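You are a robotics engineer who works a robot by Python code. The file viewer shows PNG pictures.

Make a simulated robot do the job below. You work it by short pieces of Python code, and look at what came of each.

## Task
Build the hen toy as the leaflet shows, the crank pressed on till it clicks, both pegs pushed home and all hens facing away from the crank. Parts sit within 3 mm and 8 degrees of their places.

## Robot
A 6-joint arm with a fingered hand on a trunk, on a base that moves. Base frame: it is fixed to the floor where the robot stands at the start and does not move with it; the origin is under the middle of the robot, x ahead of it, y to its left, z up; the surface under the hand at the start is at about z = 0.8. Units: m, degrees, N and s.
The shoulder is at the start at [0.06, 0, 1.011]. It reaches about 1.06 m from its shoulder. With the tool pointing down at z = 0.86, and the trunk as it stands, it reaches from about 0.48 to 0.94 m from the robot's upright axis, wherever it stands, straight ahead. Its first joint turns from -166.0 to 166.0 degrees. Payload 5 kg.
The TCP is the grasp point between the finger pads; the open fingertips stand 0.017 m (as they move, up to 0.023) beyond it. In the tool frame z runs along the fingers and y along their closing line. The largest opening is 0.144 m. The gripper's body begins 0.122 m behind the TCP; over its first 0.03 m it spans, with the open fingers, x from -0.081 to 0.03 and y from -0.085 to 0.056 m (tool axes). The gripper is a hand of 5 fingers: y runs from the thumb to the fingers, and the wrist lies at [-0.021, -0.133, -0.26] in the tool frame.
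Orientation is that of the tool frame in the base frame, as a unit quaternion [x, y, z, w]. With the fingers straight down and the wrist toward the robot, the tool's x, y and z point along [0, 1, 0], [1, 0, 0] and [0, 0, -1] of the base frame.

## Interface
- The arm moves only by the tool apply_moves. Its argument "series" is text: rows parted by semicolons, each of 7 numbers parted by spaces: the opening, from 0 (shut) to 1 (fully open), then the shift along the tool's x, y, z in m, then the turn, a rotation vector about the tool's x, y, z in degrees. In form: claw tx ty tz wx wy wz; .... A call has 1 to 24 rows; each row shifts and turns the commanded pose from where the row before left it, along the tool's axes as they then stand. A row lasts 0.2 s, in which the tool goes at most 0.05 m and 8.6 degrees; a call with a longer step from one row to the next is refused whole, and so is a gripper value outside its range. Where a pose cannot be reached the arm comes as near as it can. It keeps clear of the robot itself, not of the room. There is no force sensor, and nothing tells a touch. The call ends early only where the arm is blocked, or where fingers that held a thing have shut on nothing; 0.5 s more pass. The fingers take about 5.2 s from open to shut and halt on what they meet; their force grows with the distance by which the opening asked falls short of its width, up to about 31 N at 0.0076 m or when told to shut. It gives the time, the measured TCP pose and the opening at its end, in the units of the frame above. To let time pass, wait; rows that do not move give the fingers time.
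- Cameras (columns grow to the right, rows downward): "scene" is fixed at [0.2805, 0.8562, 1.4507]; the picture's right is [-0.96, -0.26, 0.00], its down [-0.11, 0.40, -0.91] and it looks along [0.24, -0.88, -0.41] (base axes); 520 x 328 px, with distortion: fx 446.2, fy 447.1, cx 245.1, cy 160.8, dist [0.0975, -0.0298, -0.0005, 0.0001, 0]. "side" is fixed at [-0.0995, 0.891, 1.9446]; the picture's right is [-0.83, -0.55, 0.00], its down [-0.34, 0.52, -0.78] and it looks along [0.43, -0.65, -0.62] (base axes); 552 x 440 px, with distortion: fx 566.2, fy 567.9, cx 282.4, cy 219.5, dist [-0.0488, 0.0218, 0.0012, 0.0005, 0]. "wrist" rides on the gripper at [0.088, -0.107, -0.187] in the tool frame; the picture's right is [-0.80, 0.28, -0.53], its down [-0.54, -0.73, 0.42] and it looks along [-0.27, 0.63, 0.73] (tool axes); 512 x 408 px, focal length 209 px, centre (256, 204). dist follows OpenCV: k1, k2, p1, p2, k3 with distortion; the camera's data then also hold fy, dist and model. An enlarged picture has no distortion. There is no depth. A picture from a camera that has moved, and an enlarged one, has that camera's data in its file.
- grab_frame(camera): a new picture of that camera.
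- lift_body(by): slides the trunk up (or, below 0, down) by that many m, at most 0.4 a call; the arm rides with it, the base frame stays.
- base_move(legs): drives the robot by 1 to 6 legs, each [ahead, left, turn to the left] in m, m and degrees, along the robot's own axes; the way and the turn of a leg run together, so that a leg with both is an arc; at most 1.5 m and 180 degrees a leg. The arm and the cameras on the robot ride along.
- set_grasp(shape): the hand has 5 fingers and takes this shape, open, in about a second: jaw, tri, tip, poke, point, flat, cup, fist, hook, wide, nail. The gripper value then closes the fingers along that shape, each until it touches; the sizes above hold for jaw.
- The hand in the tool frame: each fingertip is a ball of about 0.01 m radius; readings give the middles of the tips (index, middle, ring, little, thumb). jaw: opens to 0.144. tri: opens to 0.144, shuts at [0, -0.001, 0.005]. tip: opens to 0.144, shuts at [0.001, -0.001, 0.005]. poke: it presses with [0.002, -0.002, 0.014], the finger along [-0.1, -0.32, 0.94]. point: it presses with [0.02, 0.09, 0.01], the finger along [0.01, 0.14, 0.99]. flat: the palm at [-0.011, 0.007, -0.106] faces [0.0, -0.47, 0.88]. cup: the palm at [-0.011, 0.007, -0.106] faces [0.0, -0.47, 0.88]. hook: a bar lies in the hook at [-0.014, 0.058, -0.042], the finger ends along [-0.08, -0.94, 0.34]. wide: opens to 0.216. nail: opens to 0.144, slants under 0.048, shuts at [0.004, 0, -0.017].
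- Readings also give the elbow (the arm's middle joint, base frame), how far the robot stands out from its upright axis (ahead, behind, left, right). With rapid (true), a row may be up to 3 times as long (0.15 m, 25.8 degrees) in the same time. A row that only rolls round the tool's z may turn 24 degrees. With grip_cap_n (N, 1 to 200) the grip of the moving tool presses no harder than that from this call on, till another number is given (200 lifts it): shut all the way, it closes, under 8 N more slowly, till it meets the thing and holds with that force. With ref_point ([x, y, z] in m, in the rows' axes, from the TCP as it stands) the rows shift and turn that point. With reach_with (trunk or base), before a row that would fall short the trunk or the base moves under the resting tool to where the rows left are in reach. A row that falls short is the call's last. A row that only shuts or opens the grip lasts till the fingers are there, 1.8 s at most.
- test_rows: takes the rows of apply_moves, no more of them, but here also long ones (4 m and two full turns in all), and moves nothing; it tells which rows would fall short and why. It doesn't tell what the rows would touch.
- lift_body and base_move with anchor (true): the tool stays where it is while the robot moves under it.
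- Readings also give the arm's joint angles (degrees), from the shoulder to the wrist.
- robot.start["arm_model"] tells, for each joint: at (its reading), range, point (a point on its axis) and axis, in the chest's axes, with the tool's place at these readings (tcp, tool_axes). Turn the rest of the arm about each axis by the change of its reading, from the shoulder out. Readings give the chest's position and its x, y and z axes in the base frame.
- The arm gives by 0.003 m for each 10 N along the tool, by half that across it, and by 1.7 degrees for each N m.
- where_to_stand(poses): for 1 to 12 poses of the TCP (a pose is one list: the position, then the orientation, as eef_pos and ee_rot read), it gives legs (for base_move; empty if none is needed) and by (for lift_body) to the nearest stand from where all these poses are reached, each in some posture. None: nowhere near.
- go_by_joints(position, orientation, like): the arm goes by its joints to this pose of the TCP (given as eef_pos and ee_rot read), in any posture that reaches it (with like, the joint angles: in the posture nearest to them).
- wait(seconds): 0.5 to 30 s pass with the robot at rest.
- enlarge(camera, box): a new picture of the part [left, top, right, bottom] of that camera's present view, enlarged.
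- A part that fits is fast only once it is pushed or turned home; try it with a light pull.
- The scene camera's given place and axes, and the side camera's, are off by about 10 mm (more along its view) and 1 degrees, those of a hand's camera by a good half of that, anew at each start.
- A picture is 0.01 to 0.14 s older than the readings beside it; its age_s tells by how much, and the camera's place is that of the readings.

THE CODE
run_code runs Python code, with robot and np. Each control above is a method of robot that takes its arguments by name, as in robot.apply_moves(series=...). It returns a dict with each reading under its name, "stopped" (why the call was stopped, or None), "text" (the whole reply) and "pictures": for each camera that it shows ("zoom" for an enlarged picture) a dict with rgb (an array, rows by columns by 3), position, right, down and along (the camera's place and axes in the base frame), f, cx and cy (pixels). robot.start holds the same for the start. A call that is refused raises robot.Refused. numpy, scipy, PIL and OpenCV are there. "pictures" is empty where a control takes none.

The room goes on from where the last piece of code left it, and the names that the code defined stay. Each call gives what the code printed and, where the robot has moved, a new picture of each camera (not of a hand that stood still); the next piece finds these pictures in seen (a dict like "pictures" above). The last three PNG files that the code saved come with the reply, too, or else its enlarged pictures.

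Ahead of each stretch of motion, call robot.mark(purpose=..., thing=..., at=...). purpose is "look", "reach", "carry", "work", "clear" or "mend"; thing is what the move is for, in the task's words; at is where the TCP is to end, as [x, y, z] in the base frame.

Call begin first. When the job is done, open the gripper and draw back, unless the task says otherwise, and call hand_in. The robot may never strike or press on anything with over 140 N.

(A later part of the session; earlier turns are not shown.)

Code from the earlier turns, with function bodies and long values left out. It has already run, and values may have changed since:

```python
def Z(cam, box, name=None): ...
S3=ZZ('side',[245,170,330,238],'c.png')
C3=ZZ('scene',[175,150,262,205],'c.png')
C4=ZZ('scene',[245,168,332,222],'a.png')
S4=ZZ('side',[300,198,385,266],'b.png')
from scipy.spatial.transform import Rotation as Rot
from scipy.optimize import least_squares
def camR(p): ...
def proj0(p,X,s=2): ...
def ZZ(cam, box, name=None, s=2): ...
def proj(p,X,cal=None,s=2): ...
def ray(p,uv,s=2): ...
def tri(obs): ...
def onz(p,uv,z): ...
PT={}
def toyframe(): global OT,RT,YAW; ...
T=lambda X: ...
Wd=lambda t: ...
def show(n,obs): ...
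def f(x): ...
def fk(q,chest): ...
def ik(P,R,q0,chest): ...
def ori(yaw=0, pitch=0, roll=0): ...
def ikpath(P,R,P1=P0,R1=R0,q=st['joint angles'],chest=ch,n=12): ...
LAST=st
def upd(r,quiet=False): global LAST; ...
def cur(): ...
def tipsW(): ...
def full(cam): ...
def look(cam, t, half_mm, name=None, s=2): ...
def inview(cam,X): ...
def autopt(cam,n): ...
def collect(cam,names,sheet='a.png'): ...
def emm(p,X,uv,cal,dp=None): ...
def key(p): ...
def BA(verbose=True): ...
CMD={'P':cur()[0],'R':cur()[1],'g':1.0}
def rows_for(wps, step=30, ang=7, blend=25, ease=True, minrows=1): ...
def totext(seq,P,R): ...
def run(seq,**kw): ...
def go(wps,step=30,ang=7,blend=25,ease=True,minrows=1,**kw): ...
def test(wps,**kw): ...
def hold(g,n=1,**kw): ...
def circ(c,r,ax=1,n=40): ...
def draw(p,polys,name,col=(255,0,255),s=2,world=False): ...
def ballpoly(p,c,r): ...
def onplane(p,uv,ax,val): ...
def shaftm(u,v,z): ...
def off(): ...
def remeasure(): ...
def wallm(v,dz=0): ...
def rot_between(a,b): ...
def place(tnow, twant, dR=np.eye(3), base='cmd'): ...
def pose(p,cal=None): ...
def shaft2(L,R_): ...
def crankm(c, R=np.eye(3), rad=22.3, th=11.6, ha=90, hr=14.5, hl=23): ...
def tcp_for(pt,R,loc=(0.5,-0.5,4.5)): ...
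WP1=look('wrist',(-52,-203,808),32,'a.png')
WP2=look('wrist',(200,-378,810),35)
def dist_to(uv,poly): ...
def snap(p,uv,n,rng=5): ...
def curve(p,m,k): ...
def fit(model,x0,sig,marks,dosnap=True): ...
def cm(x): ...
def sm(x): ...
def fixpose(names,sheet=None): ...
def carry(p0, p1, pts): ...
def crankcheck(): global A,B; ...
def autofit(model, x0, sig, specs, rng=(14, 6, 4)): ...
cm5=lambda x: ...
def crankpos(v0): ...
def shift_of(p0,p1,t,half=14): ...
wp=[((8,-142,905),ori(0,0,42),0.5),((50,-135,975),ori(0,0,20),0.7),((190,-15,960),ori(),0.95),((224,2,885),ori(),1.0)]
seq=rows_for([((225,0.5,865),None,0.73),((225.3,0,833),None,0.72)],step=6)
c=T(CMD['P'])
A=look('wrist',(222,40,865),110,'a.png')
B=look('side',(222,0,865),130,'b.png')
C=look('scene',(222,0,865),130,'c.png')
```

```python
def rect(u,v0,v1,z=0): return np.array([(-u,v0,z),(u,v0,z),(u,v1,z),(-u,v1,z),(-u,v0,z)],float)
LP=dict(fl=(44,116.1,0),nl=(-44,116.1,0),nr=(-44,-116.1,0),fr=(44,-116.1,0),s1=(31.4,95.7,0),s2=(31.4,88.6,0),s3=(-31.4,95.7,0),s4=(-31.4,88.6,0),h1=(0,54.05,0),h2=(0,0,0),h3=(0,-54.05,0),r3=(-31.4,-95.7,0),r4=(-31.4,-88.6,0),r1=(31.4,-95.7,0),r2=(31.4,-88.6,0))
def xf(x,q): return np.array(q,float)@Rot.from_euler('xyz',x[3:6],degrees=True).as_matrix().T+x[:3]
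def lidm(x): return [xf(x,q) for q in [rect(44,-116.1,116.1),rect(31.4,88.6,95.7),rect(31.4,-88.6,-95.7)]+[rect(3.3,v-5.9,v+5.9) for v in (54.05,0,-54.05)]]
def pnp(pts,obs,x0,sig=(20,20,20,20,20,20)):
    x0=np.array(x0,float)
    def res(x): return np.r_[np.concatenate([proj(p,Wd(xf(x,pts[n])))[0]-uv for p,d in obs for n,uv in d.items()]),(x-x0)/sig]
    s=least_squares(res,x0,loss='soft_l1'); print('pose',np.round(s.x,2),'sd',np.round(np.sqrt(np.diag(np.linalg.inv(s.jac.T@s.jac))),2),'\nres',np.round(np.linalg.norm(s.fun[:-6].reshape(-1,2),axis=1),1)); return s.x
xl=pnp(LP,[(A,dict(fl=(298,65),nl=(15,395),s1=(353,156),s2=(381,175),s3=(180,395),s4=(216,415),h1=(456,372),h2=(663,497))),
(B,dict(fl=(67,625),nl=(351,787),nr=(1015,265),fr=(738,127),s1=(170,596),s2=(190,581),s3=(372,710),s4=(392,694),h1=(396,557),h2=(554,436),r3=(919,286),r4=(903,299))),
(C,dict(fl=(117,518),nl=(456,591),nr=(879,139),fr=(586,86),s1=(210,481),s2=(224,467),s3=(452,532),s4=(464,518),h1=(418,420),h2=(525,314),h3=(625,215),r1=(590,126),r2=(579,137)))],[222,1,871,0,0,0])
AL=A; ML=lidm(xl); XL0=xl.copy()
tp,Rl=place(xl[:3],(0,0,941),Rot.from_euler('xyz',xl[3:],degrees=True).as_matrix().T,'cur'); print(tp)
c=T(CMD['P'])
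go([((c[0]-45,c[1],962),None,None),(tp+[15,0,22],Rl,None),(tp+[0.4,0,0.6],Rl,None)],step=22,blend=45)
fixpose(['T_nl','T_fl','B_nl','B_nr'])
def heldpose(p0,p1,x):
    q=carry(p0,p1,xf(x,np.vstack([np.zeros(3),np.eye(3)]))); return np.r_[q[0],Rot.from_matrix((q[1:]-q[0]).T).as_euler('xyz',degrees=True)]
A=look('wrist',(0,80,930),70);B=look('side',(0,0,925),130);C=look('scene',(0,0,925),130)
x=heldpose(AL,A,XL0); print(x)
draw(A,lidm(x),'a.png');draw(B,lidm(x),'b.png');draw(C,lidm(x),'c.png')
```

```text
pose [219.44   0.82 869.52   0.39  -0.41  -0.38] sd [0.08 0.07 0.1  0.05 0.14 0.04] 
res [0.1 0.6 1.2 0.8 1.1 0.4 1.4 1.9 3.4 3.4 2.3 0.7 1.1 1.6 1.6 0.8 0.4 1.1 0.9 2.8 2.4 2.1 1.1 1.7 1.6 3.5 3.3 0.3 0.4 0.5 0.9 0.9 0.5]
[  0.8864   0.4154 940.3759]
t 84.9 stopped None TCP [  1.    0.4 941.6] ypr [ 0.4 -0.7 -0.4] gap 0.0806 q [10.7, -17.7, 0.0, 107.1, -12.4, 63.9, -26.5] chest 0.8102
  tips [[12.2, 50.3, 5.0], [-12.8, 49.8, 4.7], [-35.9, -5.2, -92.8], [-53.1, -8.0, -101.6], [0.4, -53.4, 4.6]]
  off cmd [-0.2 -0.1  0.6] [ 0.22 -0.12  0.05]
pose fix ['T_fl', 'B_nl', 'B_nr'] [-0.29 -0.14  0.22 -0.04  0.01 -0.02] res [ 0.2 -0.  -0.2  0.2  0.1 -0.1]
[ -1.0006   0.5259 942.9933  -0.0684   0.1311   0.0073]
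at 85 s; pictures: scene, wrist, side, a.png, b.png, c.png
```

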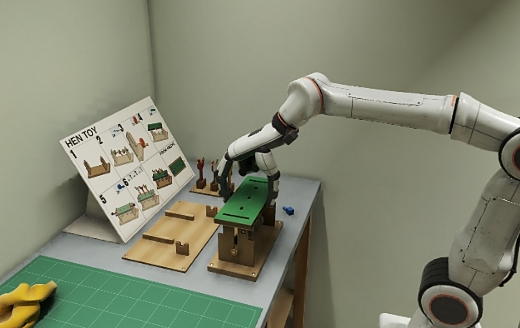

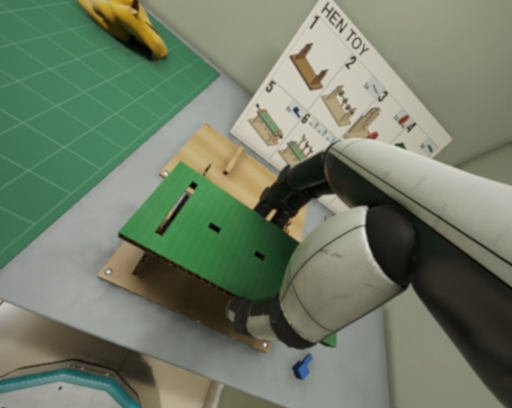

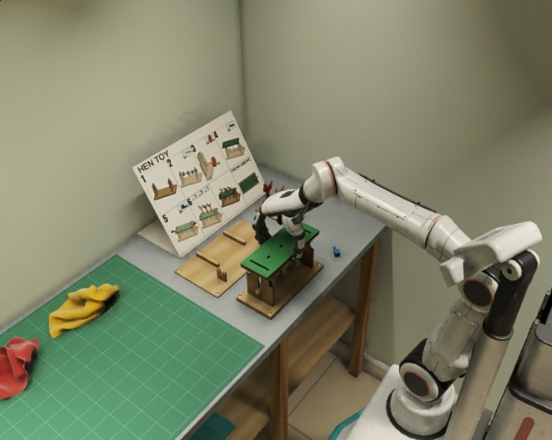

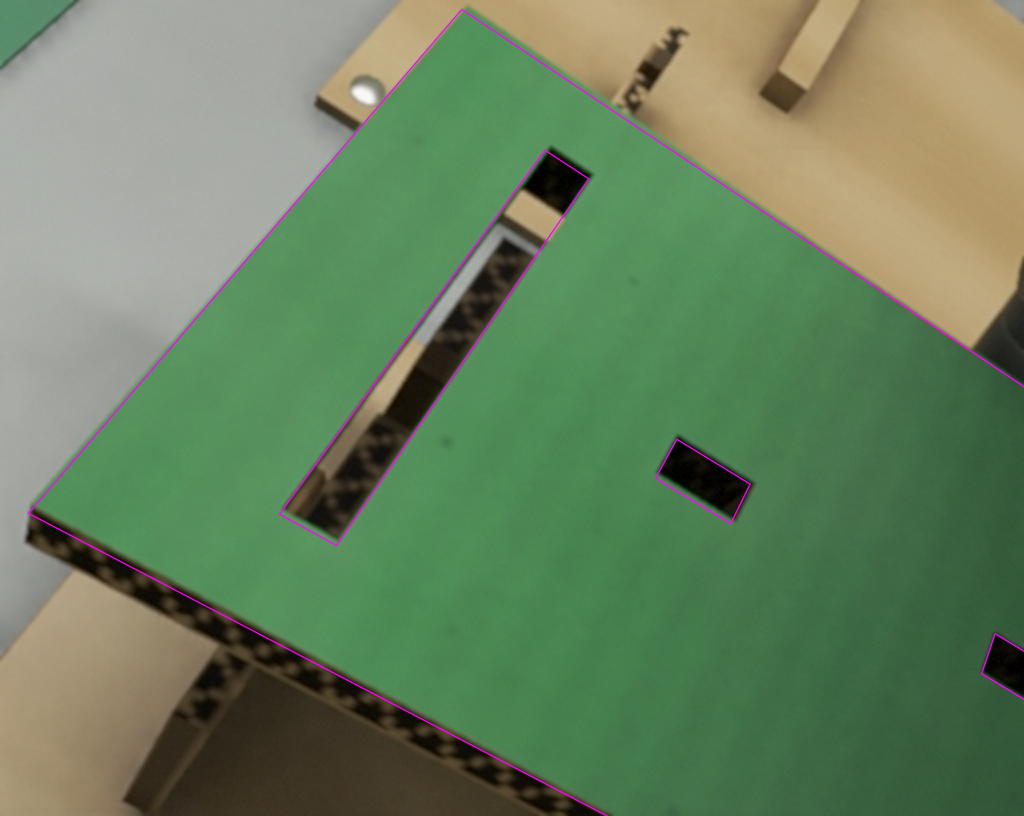

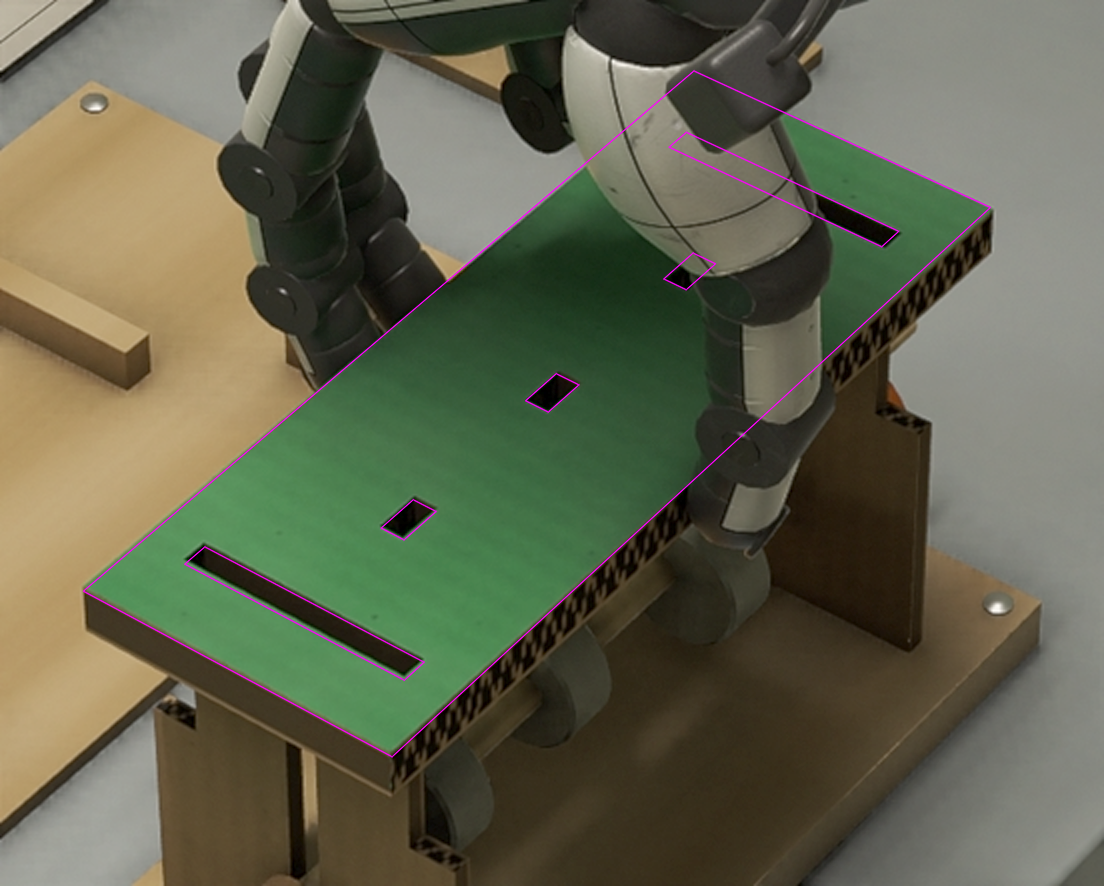

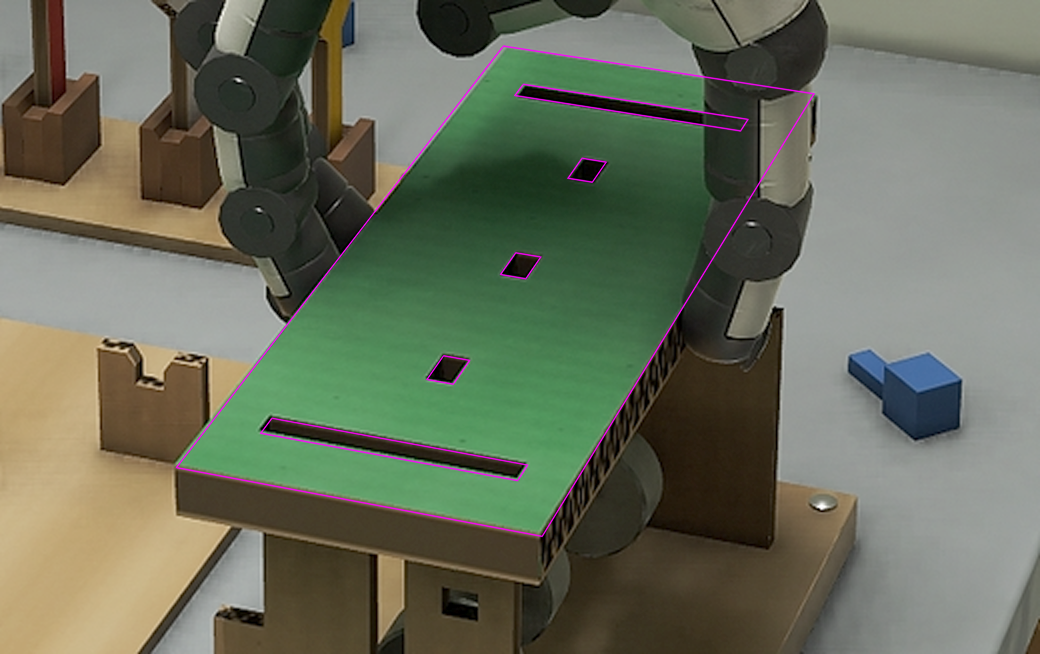

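```python
c=T(CMD['P'])
go([(c+[0.7,-0.4,-3],None,None),(c+[0.7,-0.4,-14],None,None)],step=2.4,blend=1)
def lidcheck(z):
    global A,B,C
    fixpose(['T_nl','T_fl','B_nl','B_nr'])
    A=look('wrist',(0,80,z),70);B=look('side',(0,0,z),130);C=look('scene',(0,0,z),130)
    x=heldpose(AL,A,XL0); print(x)
    draw(A,lidm(x),'a.png');draw(B,lidm(x),'b.png')
lidcheck(920)
```

```text
t 86.7 stopped None TCP [  2.5   0.  927.4] ypr [ 0.4 -0.7 -0.4] gap 0.0806 q [10.9, -17.7, 0.0, 109.1, -11.4, 61.5, -26.2] chest 0.8102
  tips [[12.2, 50.3, 5.0], [-12.8, 49.8, 4.7], [-35.9, -5.2, -92.8], [-53.1, -8.0, -101.6], [0.4, -53.4, 4.6]]
  off cmd [0.5 0.  0.4] [ 0.22 -0.12  0.05]
pose fix ['T_nl', 'T_fl', 'B_nl', 'B_nr'] [ 0.59 -0.76 -0.8  -0.05 -0.07 -0.06] res [-0.4 -0.1  0.4  0.2  0.4  0.2 -0.3 -0.2]
[  0.0197  -0.232  928.3683  -0.2001   0.1281   0.0173]
at 87 s; pictures: scene, wrist, side, a.png, b.png
```

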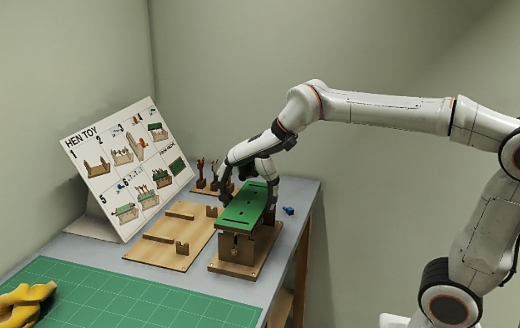

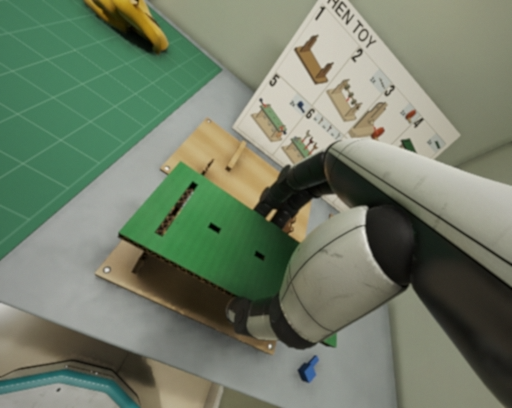

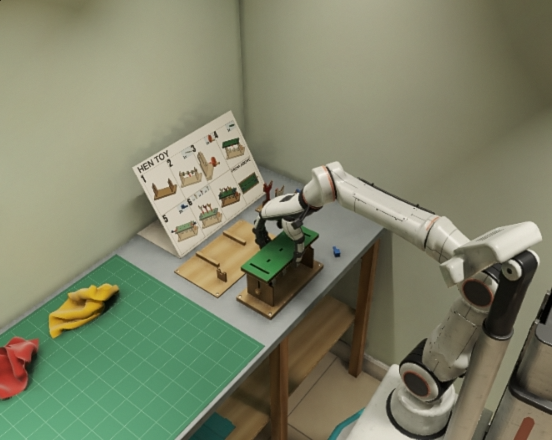

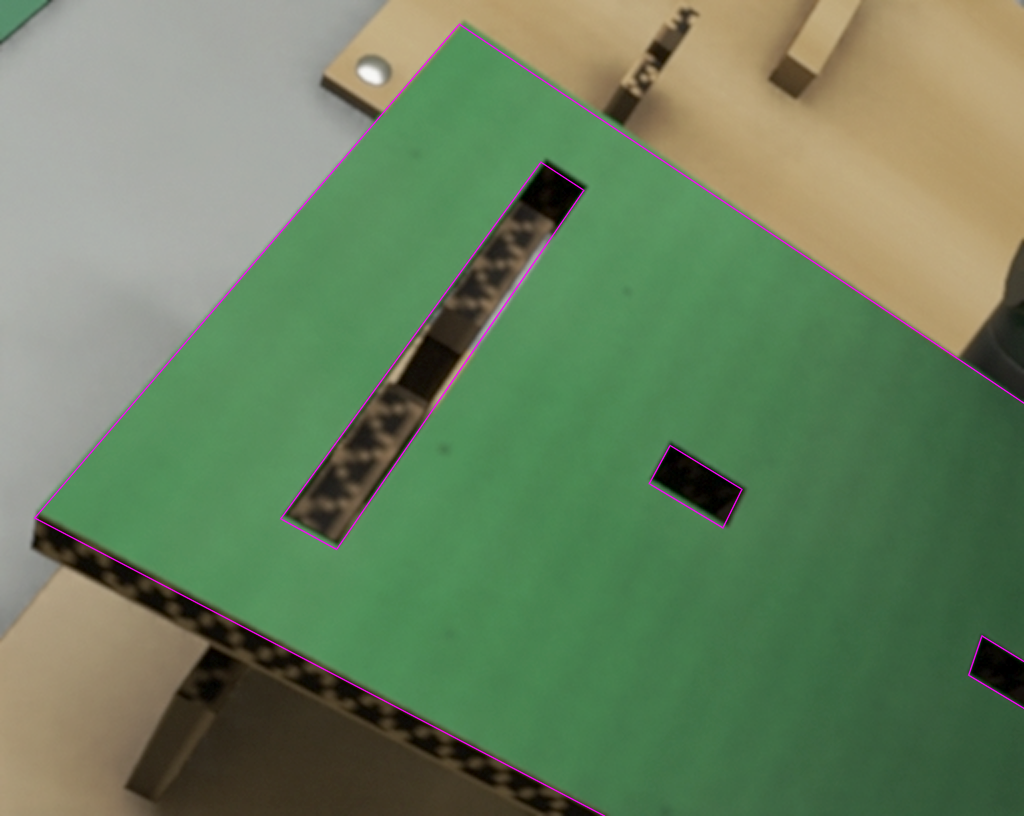

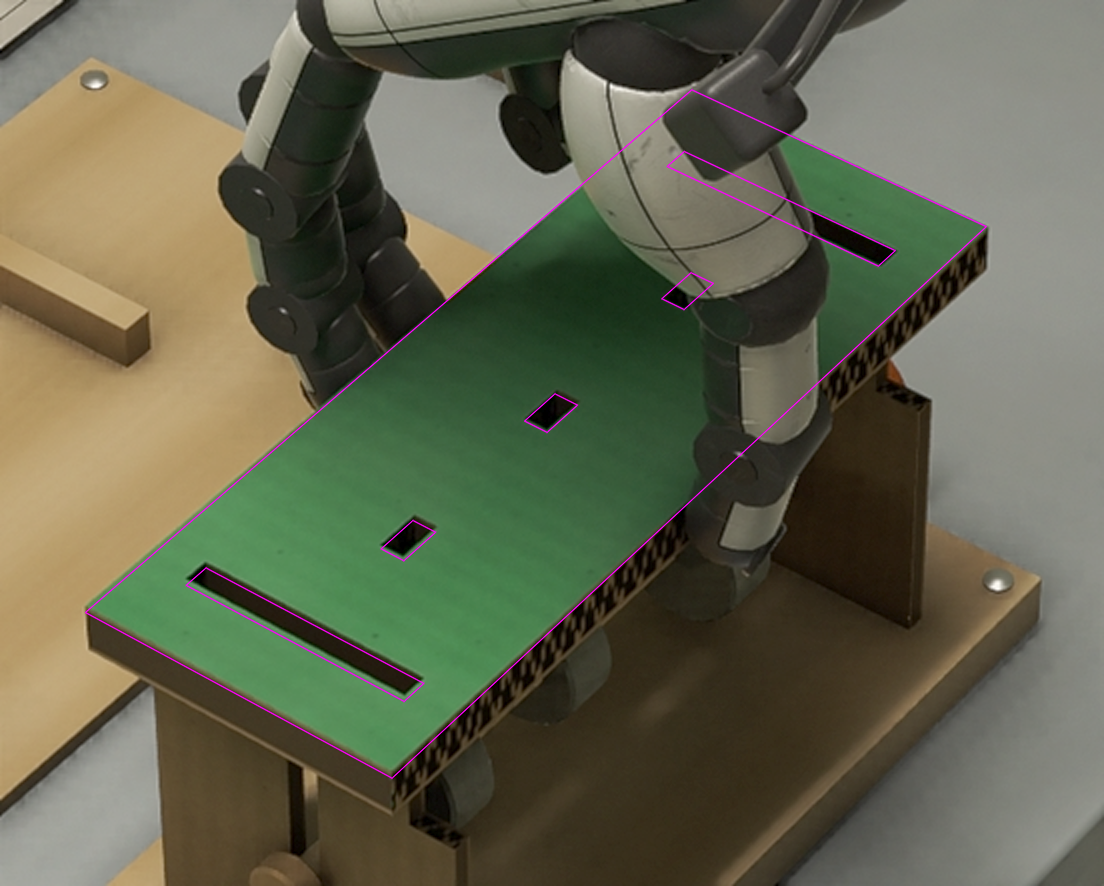

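```python
c=T(CMD['P'])
go([(c+[0,0.2,-27.7],None,None)],step=4.5)
lidcheck(902)
C2_=look('scene',(0,92,900),50,'c.png')
```

```text
t 88.4 stopped None TCP [  1.8   0.9 900.4] ypr [ 0.4 -0.6 -0.5] gap 0.0806 q [10.8, -17.9, 0.0, 113.1, -9.7, 56.9, -25.2] chest 0.8102
  tips [[12.2, 50.3, 5.0], [-12.8, 49.8, 4.7], [-35.9, -5.2, -92.8], [-53.1, -8.0, -101.6], [0.4, -53.4, 4.6]]
  off cmd [-0.2  0.7  1.1] [ 0.14 -0.2   0.05]
pose fix ['T_nl', 'T_fl', 'B_nl', 'B_nr'] [-0.24  0.62  0.98  0.08 -0.05 -0.03] res [-0.3 -0.3  0.4  0.  -0.3  0.1  0.1 -0. ]
[  0.1088  -0.3194 901.7839  -0.1052   0.0286  -0.0026]
at 88 s; pictures: scene, wrist, side, a.png, b.png, c.png
```

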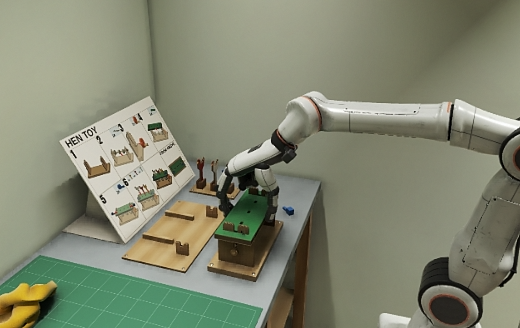

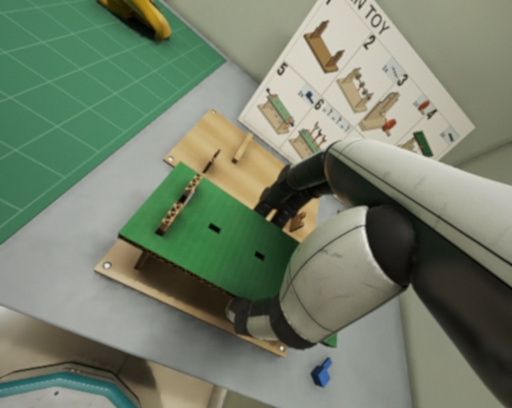

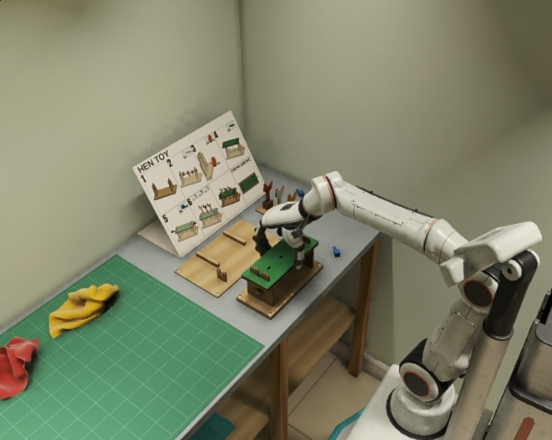

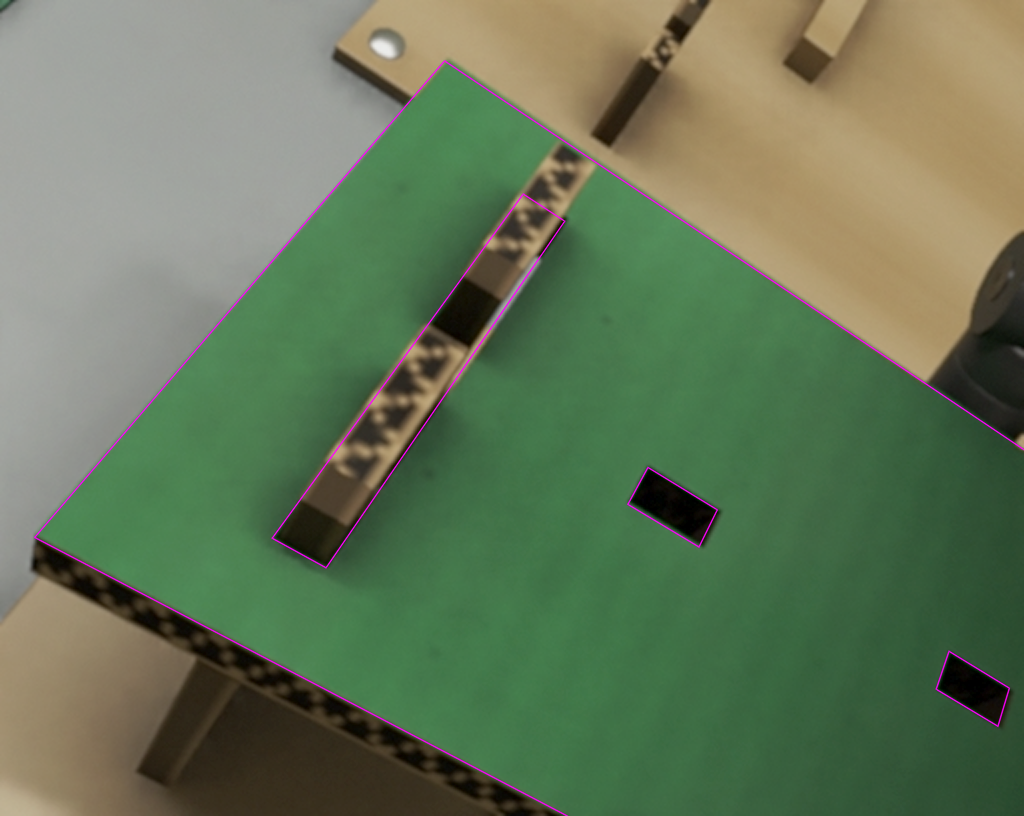

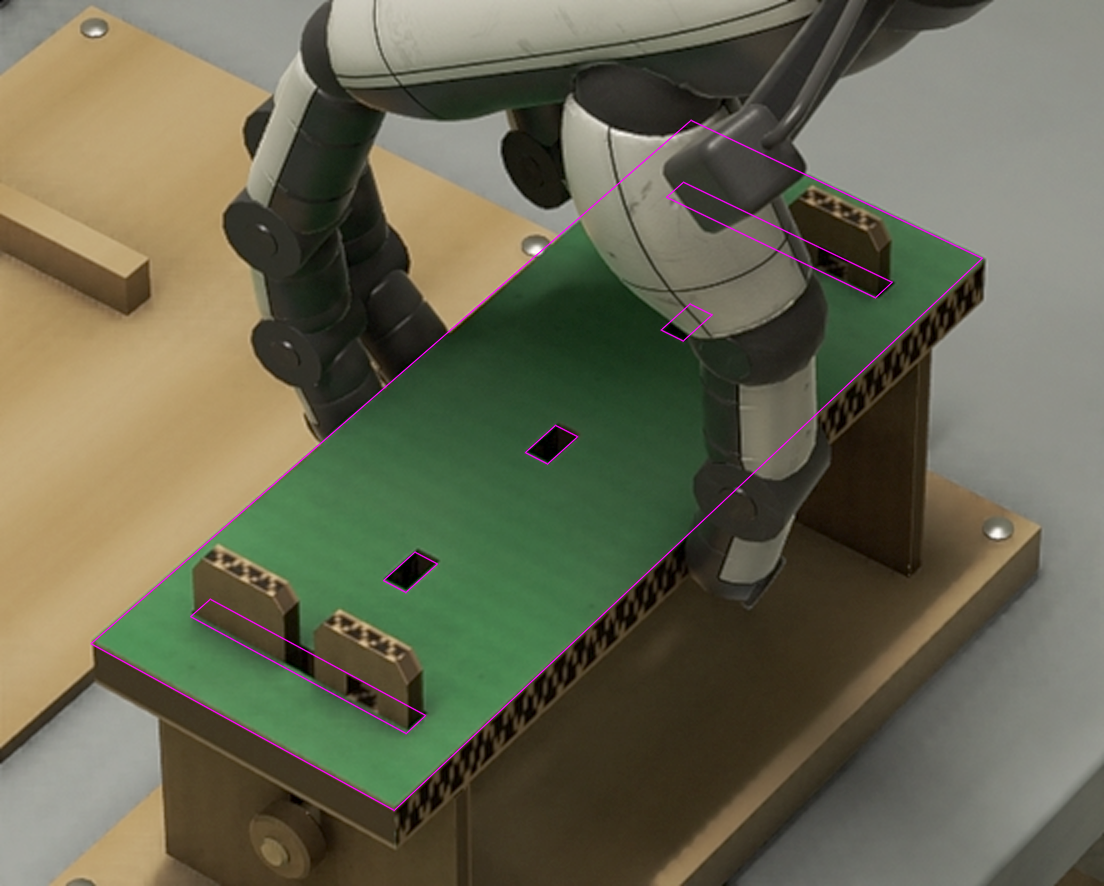

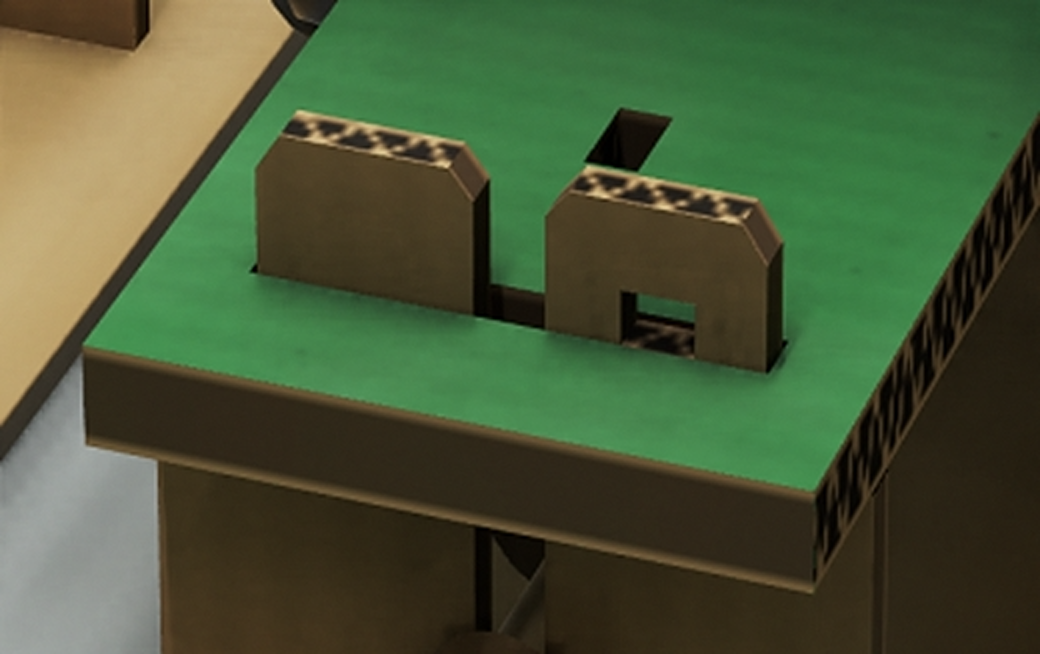

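```python
A=look('wrist',(-52,-203,808),30,'a.png'); C=look('scene',(-52,-203,808),30,'b.png'); print(inview('wrist',Wd((200,-378,810))))
show('head top a',[(S4,(459,719)),(C4,(532,513))])
show('head top b',[(S4,(526,711)),(C4,(588,497))])
show('head top c',[(S4,(508,659)),(C4,(547,464)),(WP1,(333,505))])
show('head top d',[(S4,(440,667)),(C4,(492,479)),(WP1,(310,220))])
show('head bot a',[(S4,(456,771)),(C4,(531,572))])
show('head bot b',[(S4,(522,763)),(C4,(585,556))])
show('tip top l',[(S4,(426,630)),(C4,(448,468)),(WP1,(659,466))])
show('tip top r',[(S4,(460,626)),(C4,(474,461)),(WP1,(664,568))])
draw(WP2,[],'c.png')
```

```text
True
head top a [ -62.6 -183.2  816.9] [0.8, 0.7]
head top b [ -73.7 -194.   817.5] [0.8, 0.7]
head top c [ -60.8 -206.   817.8] [2.0, 0.9, 4.4]
head top d [ -49.9 -194.4  817.8] [1.1, 0.8, 1.6]
head bot a [ -63.  -183.1  800.8] [0.1, 0.1]
head bot b [ -73.6 -194.4  800.9] [0.3, 0.3]
tip top l [ -34.1 -214.2  806.9] [0.9, 0.5, 1.4]
tip top r [ -39.5 -219.9  806.8] [1.9, 1.2, 2.1]
at 88 s; pictures: a.png, b.png, c.png
```

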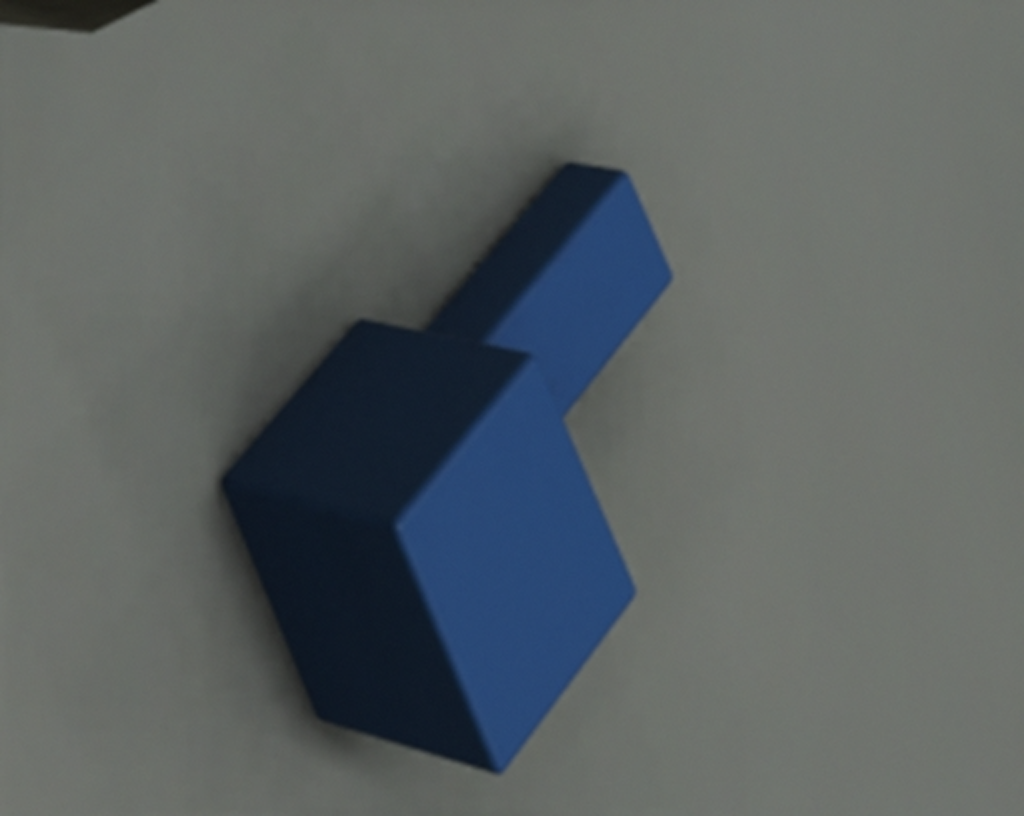

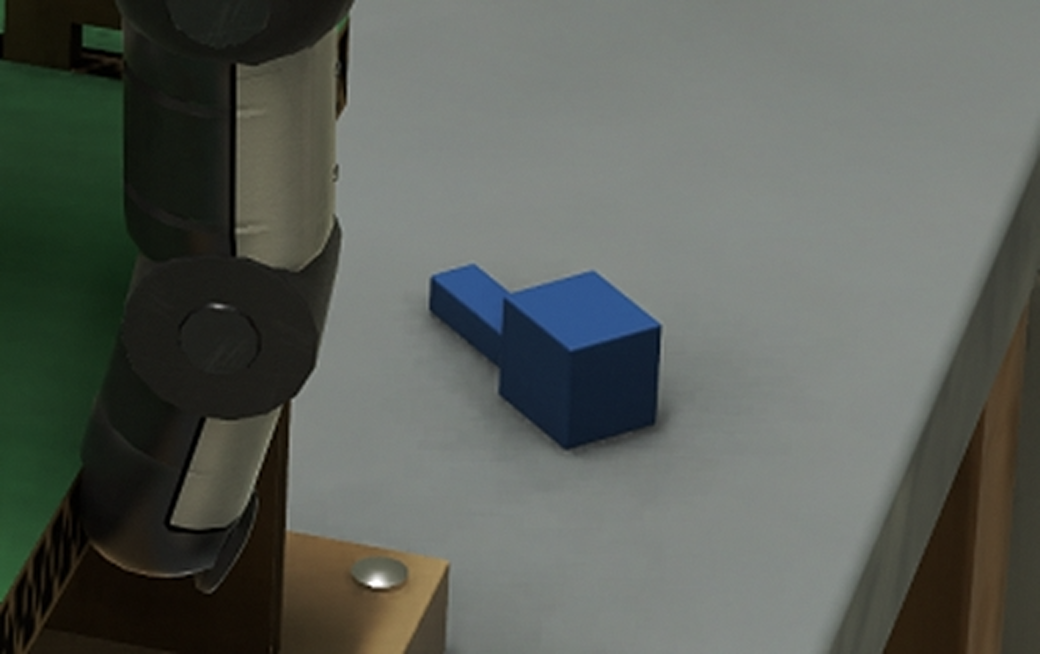

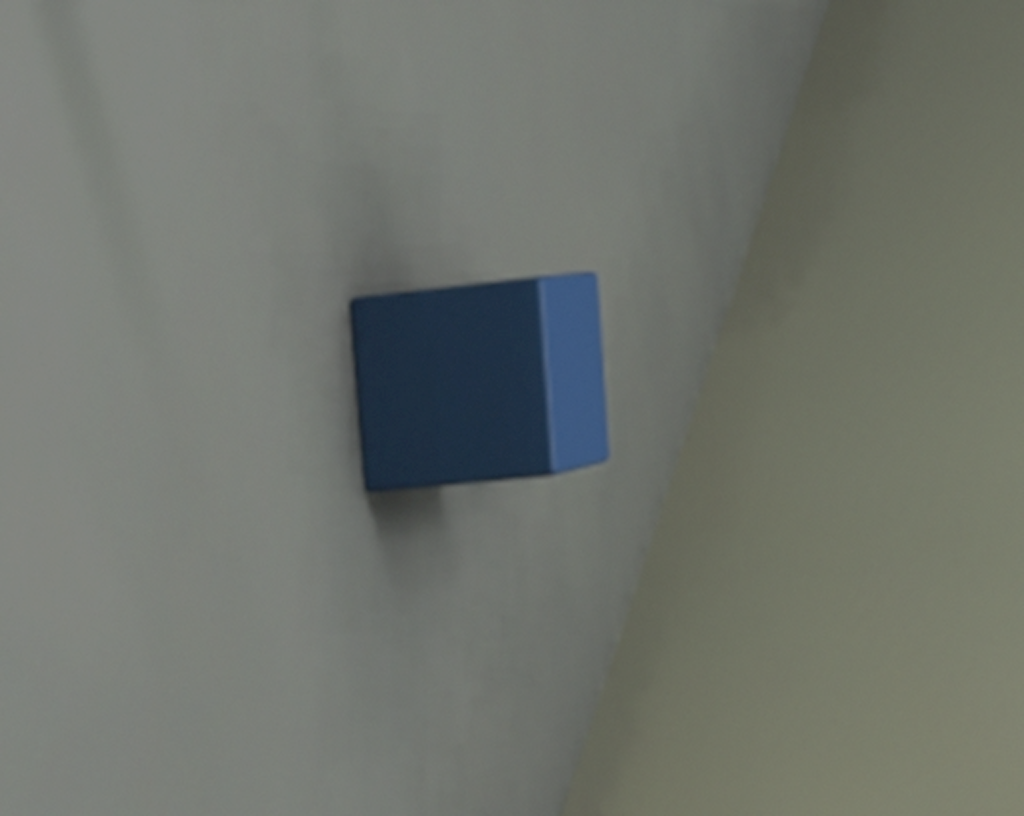

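```python
def pegpts(d):
    Lh,w,h,Ls,ws,hs=d; w/=2;ws/=2
    return dict(a=(-Lh,w,h),b=(-Lh,-w,h),c=(0,-w,h),d=(0,w,h),A=(-Lh,w,0),B=(-Lh,-w,0),C=(0,-w,0),D=(0,w,0),l=(Ls,ws,hs),r=(Ls,-ws,hs),L=(Ls,ws,0),R=(Ls,-ws,0),m=(0,ws,hs),n=(0,-ws,hs),M=(0,ws,0),N=(0,-ws,0))
ob1=[(A,dict(a=(395,523),b=(499,776),c=(639,592),d=(531,351),A=(219,480),B=(319,719),D=(359,317),l=(626,169),r=(675,276),L=(568,160))),
(C,dict(a=(571,351),b=(662,325),c=(594,270),d=(502,295),A=(567,449),B=(658,423),D=(499,391),l=(431,277),r=(474,264),L=(430,311))),
(S4,dict(a=(459,719),b=(526,711),c=(508,659),d=(440,667),A=(456,771),B=(522,763),l=(426,630),r=(460,626)))]
def res(x):
    P=pegpts(x[4:]); xx=np.r_[x[:3],0,0,x[3]]
    return np.concatenate([proj(p,Wd(xf(xx,P[n])))[0]-uv for p,d in ob1 for n,uv in d.items()])
s=least_squares(res,[-55,-200,801,-43,17,16,16,24,8,6],loss='soft_l1'); print(s.x,np.round(s.fun,1))
PD=s.x[4:].copy(); PG=pegpts(PD); XP1=np.r_[s.x[:3],0,0,s.x[3]]
def pegm(x): return [xf(x,[PG[c] for c in s_]) for s_ in ('abcda','ABCDA','aA','bB','cC','dD','mlrn','MLRN','lL','rR')]
XP2=pnp(PG,[(WP2,dict(a=(539,277),b=(552,475),c=(610,460),d=(597,270),A=(350,298),B=(366,493))),(S3,dict(a=(718,310),b=(772,293),c=(744,257),d=(689,273),A=(718,361),B=(771,345),l=(661,253),r=(688,245))),(C3,dict(l=(556,241),r=(578,235)))],[204,-378,801,0,0,-27],(20,20,20,.01,.01,20))
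ch=np.array(LAST['chest position'])
for dz in (0,0.05,0.1,0.15):
  for n,t,o in [('p1',(-62,-195,816),(XP1[5]+90,0,0)),('p1 lean',(-62,-195,816),(XP1[5]+90,0,-15)),('p1b',(-62,-195,816),(XP1[5]-90,0,15)),('p2 15',(197,-374,816),(XP2[5]-90,0,15)),('p2 25',(197,-374,816),(XP2[5]-90,0,25)),('p2 25 up',(150,-350,960),(XP2[5]-90,0,25)),('p2 lean-30',(197,-374,816),(XP2[5]+90,0,-30))]:
    c=ch+[0,0,dz]; q,e=ikpath(Wd(t),ori(*o),P1=Wd((0,-150,970)),chest=c); print(dz,n,np.round(q),round(e,3),np.round(T(fk(q,c)[2][5])),'cam',np.round(np.array(t)+RT.T@ori(*o)@[88,-107,-187]))
```

```text
[ -54.9825 -200.679   800.3325  -42.639    17.7448   15.7938   16.532    25.0788    7.7374    5.7874] [-0.6  0.9  1.7  0.1 -0.3  0.4  3.8  1.1  0.7  0.1  0.5  2.2  2.  -0.3  1.1  0.4 -0.5  0.9 -0.2 -0.  -1.3  0.2 -1.   0.2 -1.2  0.7  0.2  1.2 -2.5
  1.2 -2.7  0.7 -1.6  3.3 -1.6  0.2 -0.8  1.  -2.1 -0.  -0.9  0.3 -0.7 -0.3 -2.7  0.8 -1.3  1.2 -1.8  1.7 -1.1  1.1  0.2 -0.2 -1.7 -0.2]
pose [ 204.23 -377.25  800.92   -0.     -0.    -28.94] sd [0.19 0.16 0.09 0.01 0.01 0.23] 
res [1.6 2.4 0.8 1.7 0.8 0.9 0.8 2.9 2.6 1.2 1.6 2.  0.5 0.6 2.5 1.8]
0 p1 [  48.    4.    0.  103.   10.   93. -130.] 0.0 [-137. -307. 1076.] cam [-199. -214. 1003.]
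0 p1 lean [  49.   -7.    0.  115.   20.   77. -136.] 0.0 [-187. -261. 1073.] cam [-233. -183.  974.]
0 p1b [ 12.  -0.   0. 110. -70. 102. 107.] 0.0 [ -37.  -37. 1062.] cam [  37. -141. 1019.]
0 p2 15 [ 24.  47.   0.  44. -70. 100.  75.] 0.0 [ 184. -215. 1062.] cam [ 281. -298. 1019.]
0 p2 25 [ 23.  37.   0.  63. -68.  83.  96.] 0.0 [ 148. -195. 1043.] cam [ 249. -281. 1023.]
0 p2 25 up [ 22.  27.   0.  57. -71.  98.  80.] 0.0 [ 101. -171. 1187.] cam [ 202. -257. 1167.]
0 p2 lean-30 [  46.   43.    0.   51.   20.   86. -148.] 0.0 [  35. -437. 1052.] cam [  -3. -386.  934.]
0.05 p1 [  48.    6.    0.  108.   14.   86. -132.] 0.0 [-137. -307. 1076.] cam [-199. -214. 1003.]
0.05 p1 lean [  49.   -4.    0.  120.   25.   71. -139.] 0.0 [-187. -261. 1073.] cam [-233. -183.  974.]
0.05 p1b [ 12.   2.   0. 115. -67.  94. 115.] 0.0 [ -37.  -37. 1062.] cam [  37. -141. 1019.]
0.05 p2 15 [ 24.  46.   0.  51. -68.  93.  83.] 0.0 [ 184. -215. 1062.] cam [ 281. -298. 1019.]
0.05 p2 25 [ 23.  38.   0.  68. -67.  77. 103.] 0.0 [ 148. -195. 1043.] cam [ 249. -281. 1023.]
0.05 p2 25 up [ 22.  26.   0.  66. -69.  90.  88.] 0.0 [ 101. -171. 1187.] cam [ 202. -257. 1167.]
0.05 p2 lean-30 [  46.   43.    0.   58.   24.   80. -151.] 0.0 [  35. -437. 1052.] cam [  -3. -386.  934.]
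0.1 p1 [  48.    9.    0.  112.   18.   79. -134.] 0.0 [-137. -307. 1076.] cam [-199. -214. 1003.]
0.1 p1 lean [  49.   -1.    0.  124.   31.   65. -143.] 0.0 [-187. -261. 1073.] cam [-233. -183.  974.]
0.1 p1b [ 12.   6.   0. 118. -65.  87. 122.] 0.0 [ -37.  -37. 1062.] cam [  37. -141. 1019.]
0.1 p2 15 [ 24.  47.   0.  56. -66.  87.  90.] 0.0 [ 184. -215. 1062.] cam [ 281. -298. 1019.]
0.1 p2 25 [ 23.  40.   0.  71. -68.  72. 109.] 0.0 [ 148. -195. 1043.] cam [ 249. -281. 1023.]
0.1 p2 25 up [ 22.  26.   0.  73. -68.  84.  96.] 0.0 [ 101. -171. 1187.] cam [ 202. -257. 1167.]
0.1 p2 lean-30 [  46.   45.    0.   62.   28.   75. -154.] 0.0 [  35. -437. 1052.] cam [  -3. -386.  934.]
0.15 p1 [  48.   13.    0.  114.   23.   73. -137.] 0.0 [-137. -307. 1076.] cam [-199. -214. 1003.]
0.15 p1 lean [  49.    4.    0.  127.   37.   59. -149.] 0.0 [-187. -261. 1073.] cam [-233. -183.  974.]
0.15 p1b [ 12.  10.   0. 121. -64.  80. 130.] 0.0 [ -37.  -37. 1062.] cam [  37. -141. 1019.]
0.15 p2 15 [ 24.  50.   0.  60. -66.  82.  96.] 0.0 [ 184. -215. 1062.] cam [ 281. -298. 1019.]
0.15 p2 25 [ 23.  43.   0.  74. -69.  68. 115.] 0.0 [ 148. -195. 1043.] cam [ 249. -281. 1023.]
0.15 p2 25 up [ 22.  27.   0.  78. -68.  78. 103.] 0.0 [ 101. -171. 1187.] cam [ 202. -257. 1167.]
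0.15 p2 lean-30 [  46.   47.    0.   65.   31.   71. -157.] 0.0 [  35. -436. 1052.] cam [  -3. -386.  934.]
at 88 s; pictures: none, as the robot has not moved
```

```python
c=T(CMD['P'])
robot.mark(purpose='clear',thing='green lid',at=Wd((-5,-15,955)).tolist())
hold(0.70)
go([(c+[0,0,25],None,0.8),((-5,-15,955),None,0.93)],step=14)
upd(robot.set_grasp(shape='tip')); CMD['g']=1.0
R1=ori(XP1[5]+90,0,-15); g1=xf(XP1,(-11,0,13.2)); print(g1)
robot.mark(purpose='reach',thing='first peg',at=Wd(tcp_for(g1,R1)).tolist())
wp=[((-50,-185,955),ori(35,0,-8),0.42),(tcp_for(g1+[0,0,70],R1),R1,0.24),(tcp_for(g1+[0,0,22],R1),R1,0.2)]
test(wp,step=15,ang=5,blend=40)
go(wp,step=15,ang=5,blend=40)
fixpose(['B_nr','T_nr','T_fr','H_nl','H_nr'])
A=look('wrist',g1+[0,0,10],45);B=look('side',g1+[0,0,10],60);C=look('scene',g1+[0,0,10],60)
t=tipsW(); print(T(t[[0,4]]))
for p,n in ((A,'a.png'),(B,'b.png'),(C,'c.png')): draw(p,pegm(XP1)+[ballpoly(p,t[0],9.3),ballpoly(p,t[4],10.7)],n)
```

```text
t 89.9 stopped None TCP [  1.2   0.4 899.3] ypr [ 0.4 -0.7 -0.4] gap 0.0993 q [10.8, -17.9, 0.0, 113.1, -9.7, 56.9, -25.2] chest 0.8102
  tips [[11.7, 60.9, 5.9], [-12.7, 59.8, 5.1], [-35.2, -8.2, -80.1], [-52.2, -10.1, -89.5], [-0.2, -62.4, 4.7]]
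  off cmd [-0.7  0.2  0. ] [ 0.22 -0.12  0.05]
t 91.5 stopped None TCP [ -7.3 -14.6 956.2] ypr [ 0.4 -0.6 -0.5] gap 0.1322 q [13.6, -18.3, 0.0, 105.6, -11.3, 66.7, -30.6] chest 0.8102
  tips [[13.0, 76.9, 5.0], [-12.7, 76.4, 5.2], [-34.8, -9.4, -77.5], [-51.4, -11.3, -87.7], [0.2, -79.1, 4.3]]
  off cmd [-2.3  0.4  1.2] [ 0.14 -0.2   0.05]
t 92.4 stopped None TCP [ -7.2 -14.6 956.1] ypr [ 0.4 -0.6 -0.5] gap 0.1367 q [13.5, -18.3, 0.0, 105.6, -11.4, 66.7, -30.6] chest 0.8102
  tips [[-0.4, 80.5, 3.9], [-13.1, -4.8, -64.4], [-34.8, -9.4, -77.5], [-51.4, -11.3, -87.7], [0.0, -82.0, 3.3]]
[ -63.0745 -193.2279  813.5325]
rows 21 q end [  49.   -8.    0.  113.   18.   80. -134.] max dq [3. 1. 0. 2. 3. 3. 8.] min|q5| 67.0 wrist min v,z [-259. 1097.]
every row is in reach
fingertips at the last pose, as now bent (base frame): [[0.508, -0.185, 0.836], [0.441, -0.239, 0.908], [0.451, -0.257, 0.924], [0.46, -0.268, 0.938], [0.389, -0.298, 0.837]]
t 97.3 stopped None TCP [ -64.5 -191.4  838.8] ypr [ 47.5   0.1 -14.9] gap 0.0295 q [49.0, -7.9, 0.0, 113.3, 18.5, 80.5, -134.7] chest 0.8102
  tips [[2.1, 22.5, 5.0], [-13.4, -5.0, -66.9], [-35.0, -10.1, -79.7], [-51.1, -11.3, -87.6], [-0.1, -25.4, 4.1]]
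  off cmd [-1.2  1.  -1.2] [-0.15  0.06 -0.15]
pose fix ['B_nr'] [ 0.13  0.47  0.25  0.05 -0.04  0.04] res [ 0.1 -0.2]
[[ -49.8059 -174.2618  833.4708]
 [ -80.7417 -210.8845  834.8157]]
at 97 s; pictures: scene, wrist, side, a.png, b.png, c.png
```

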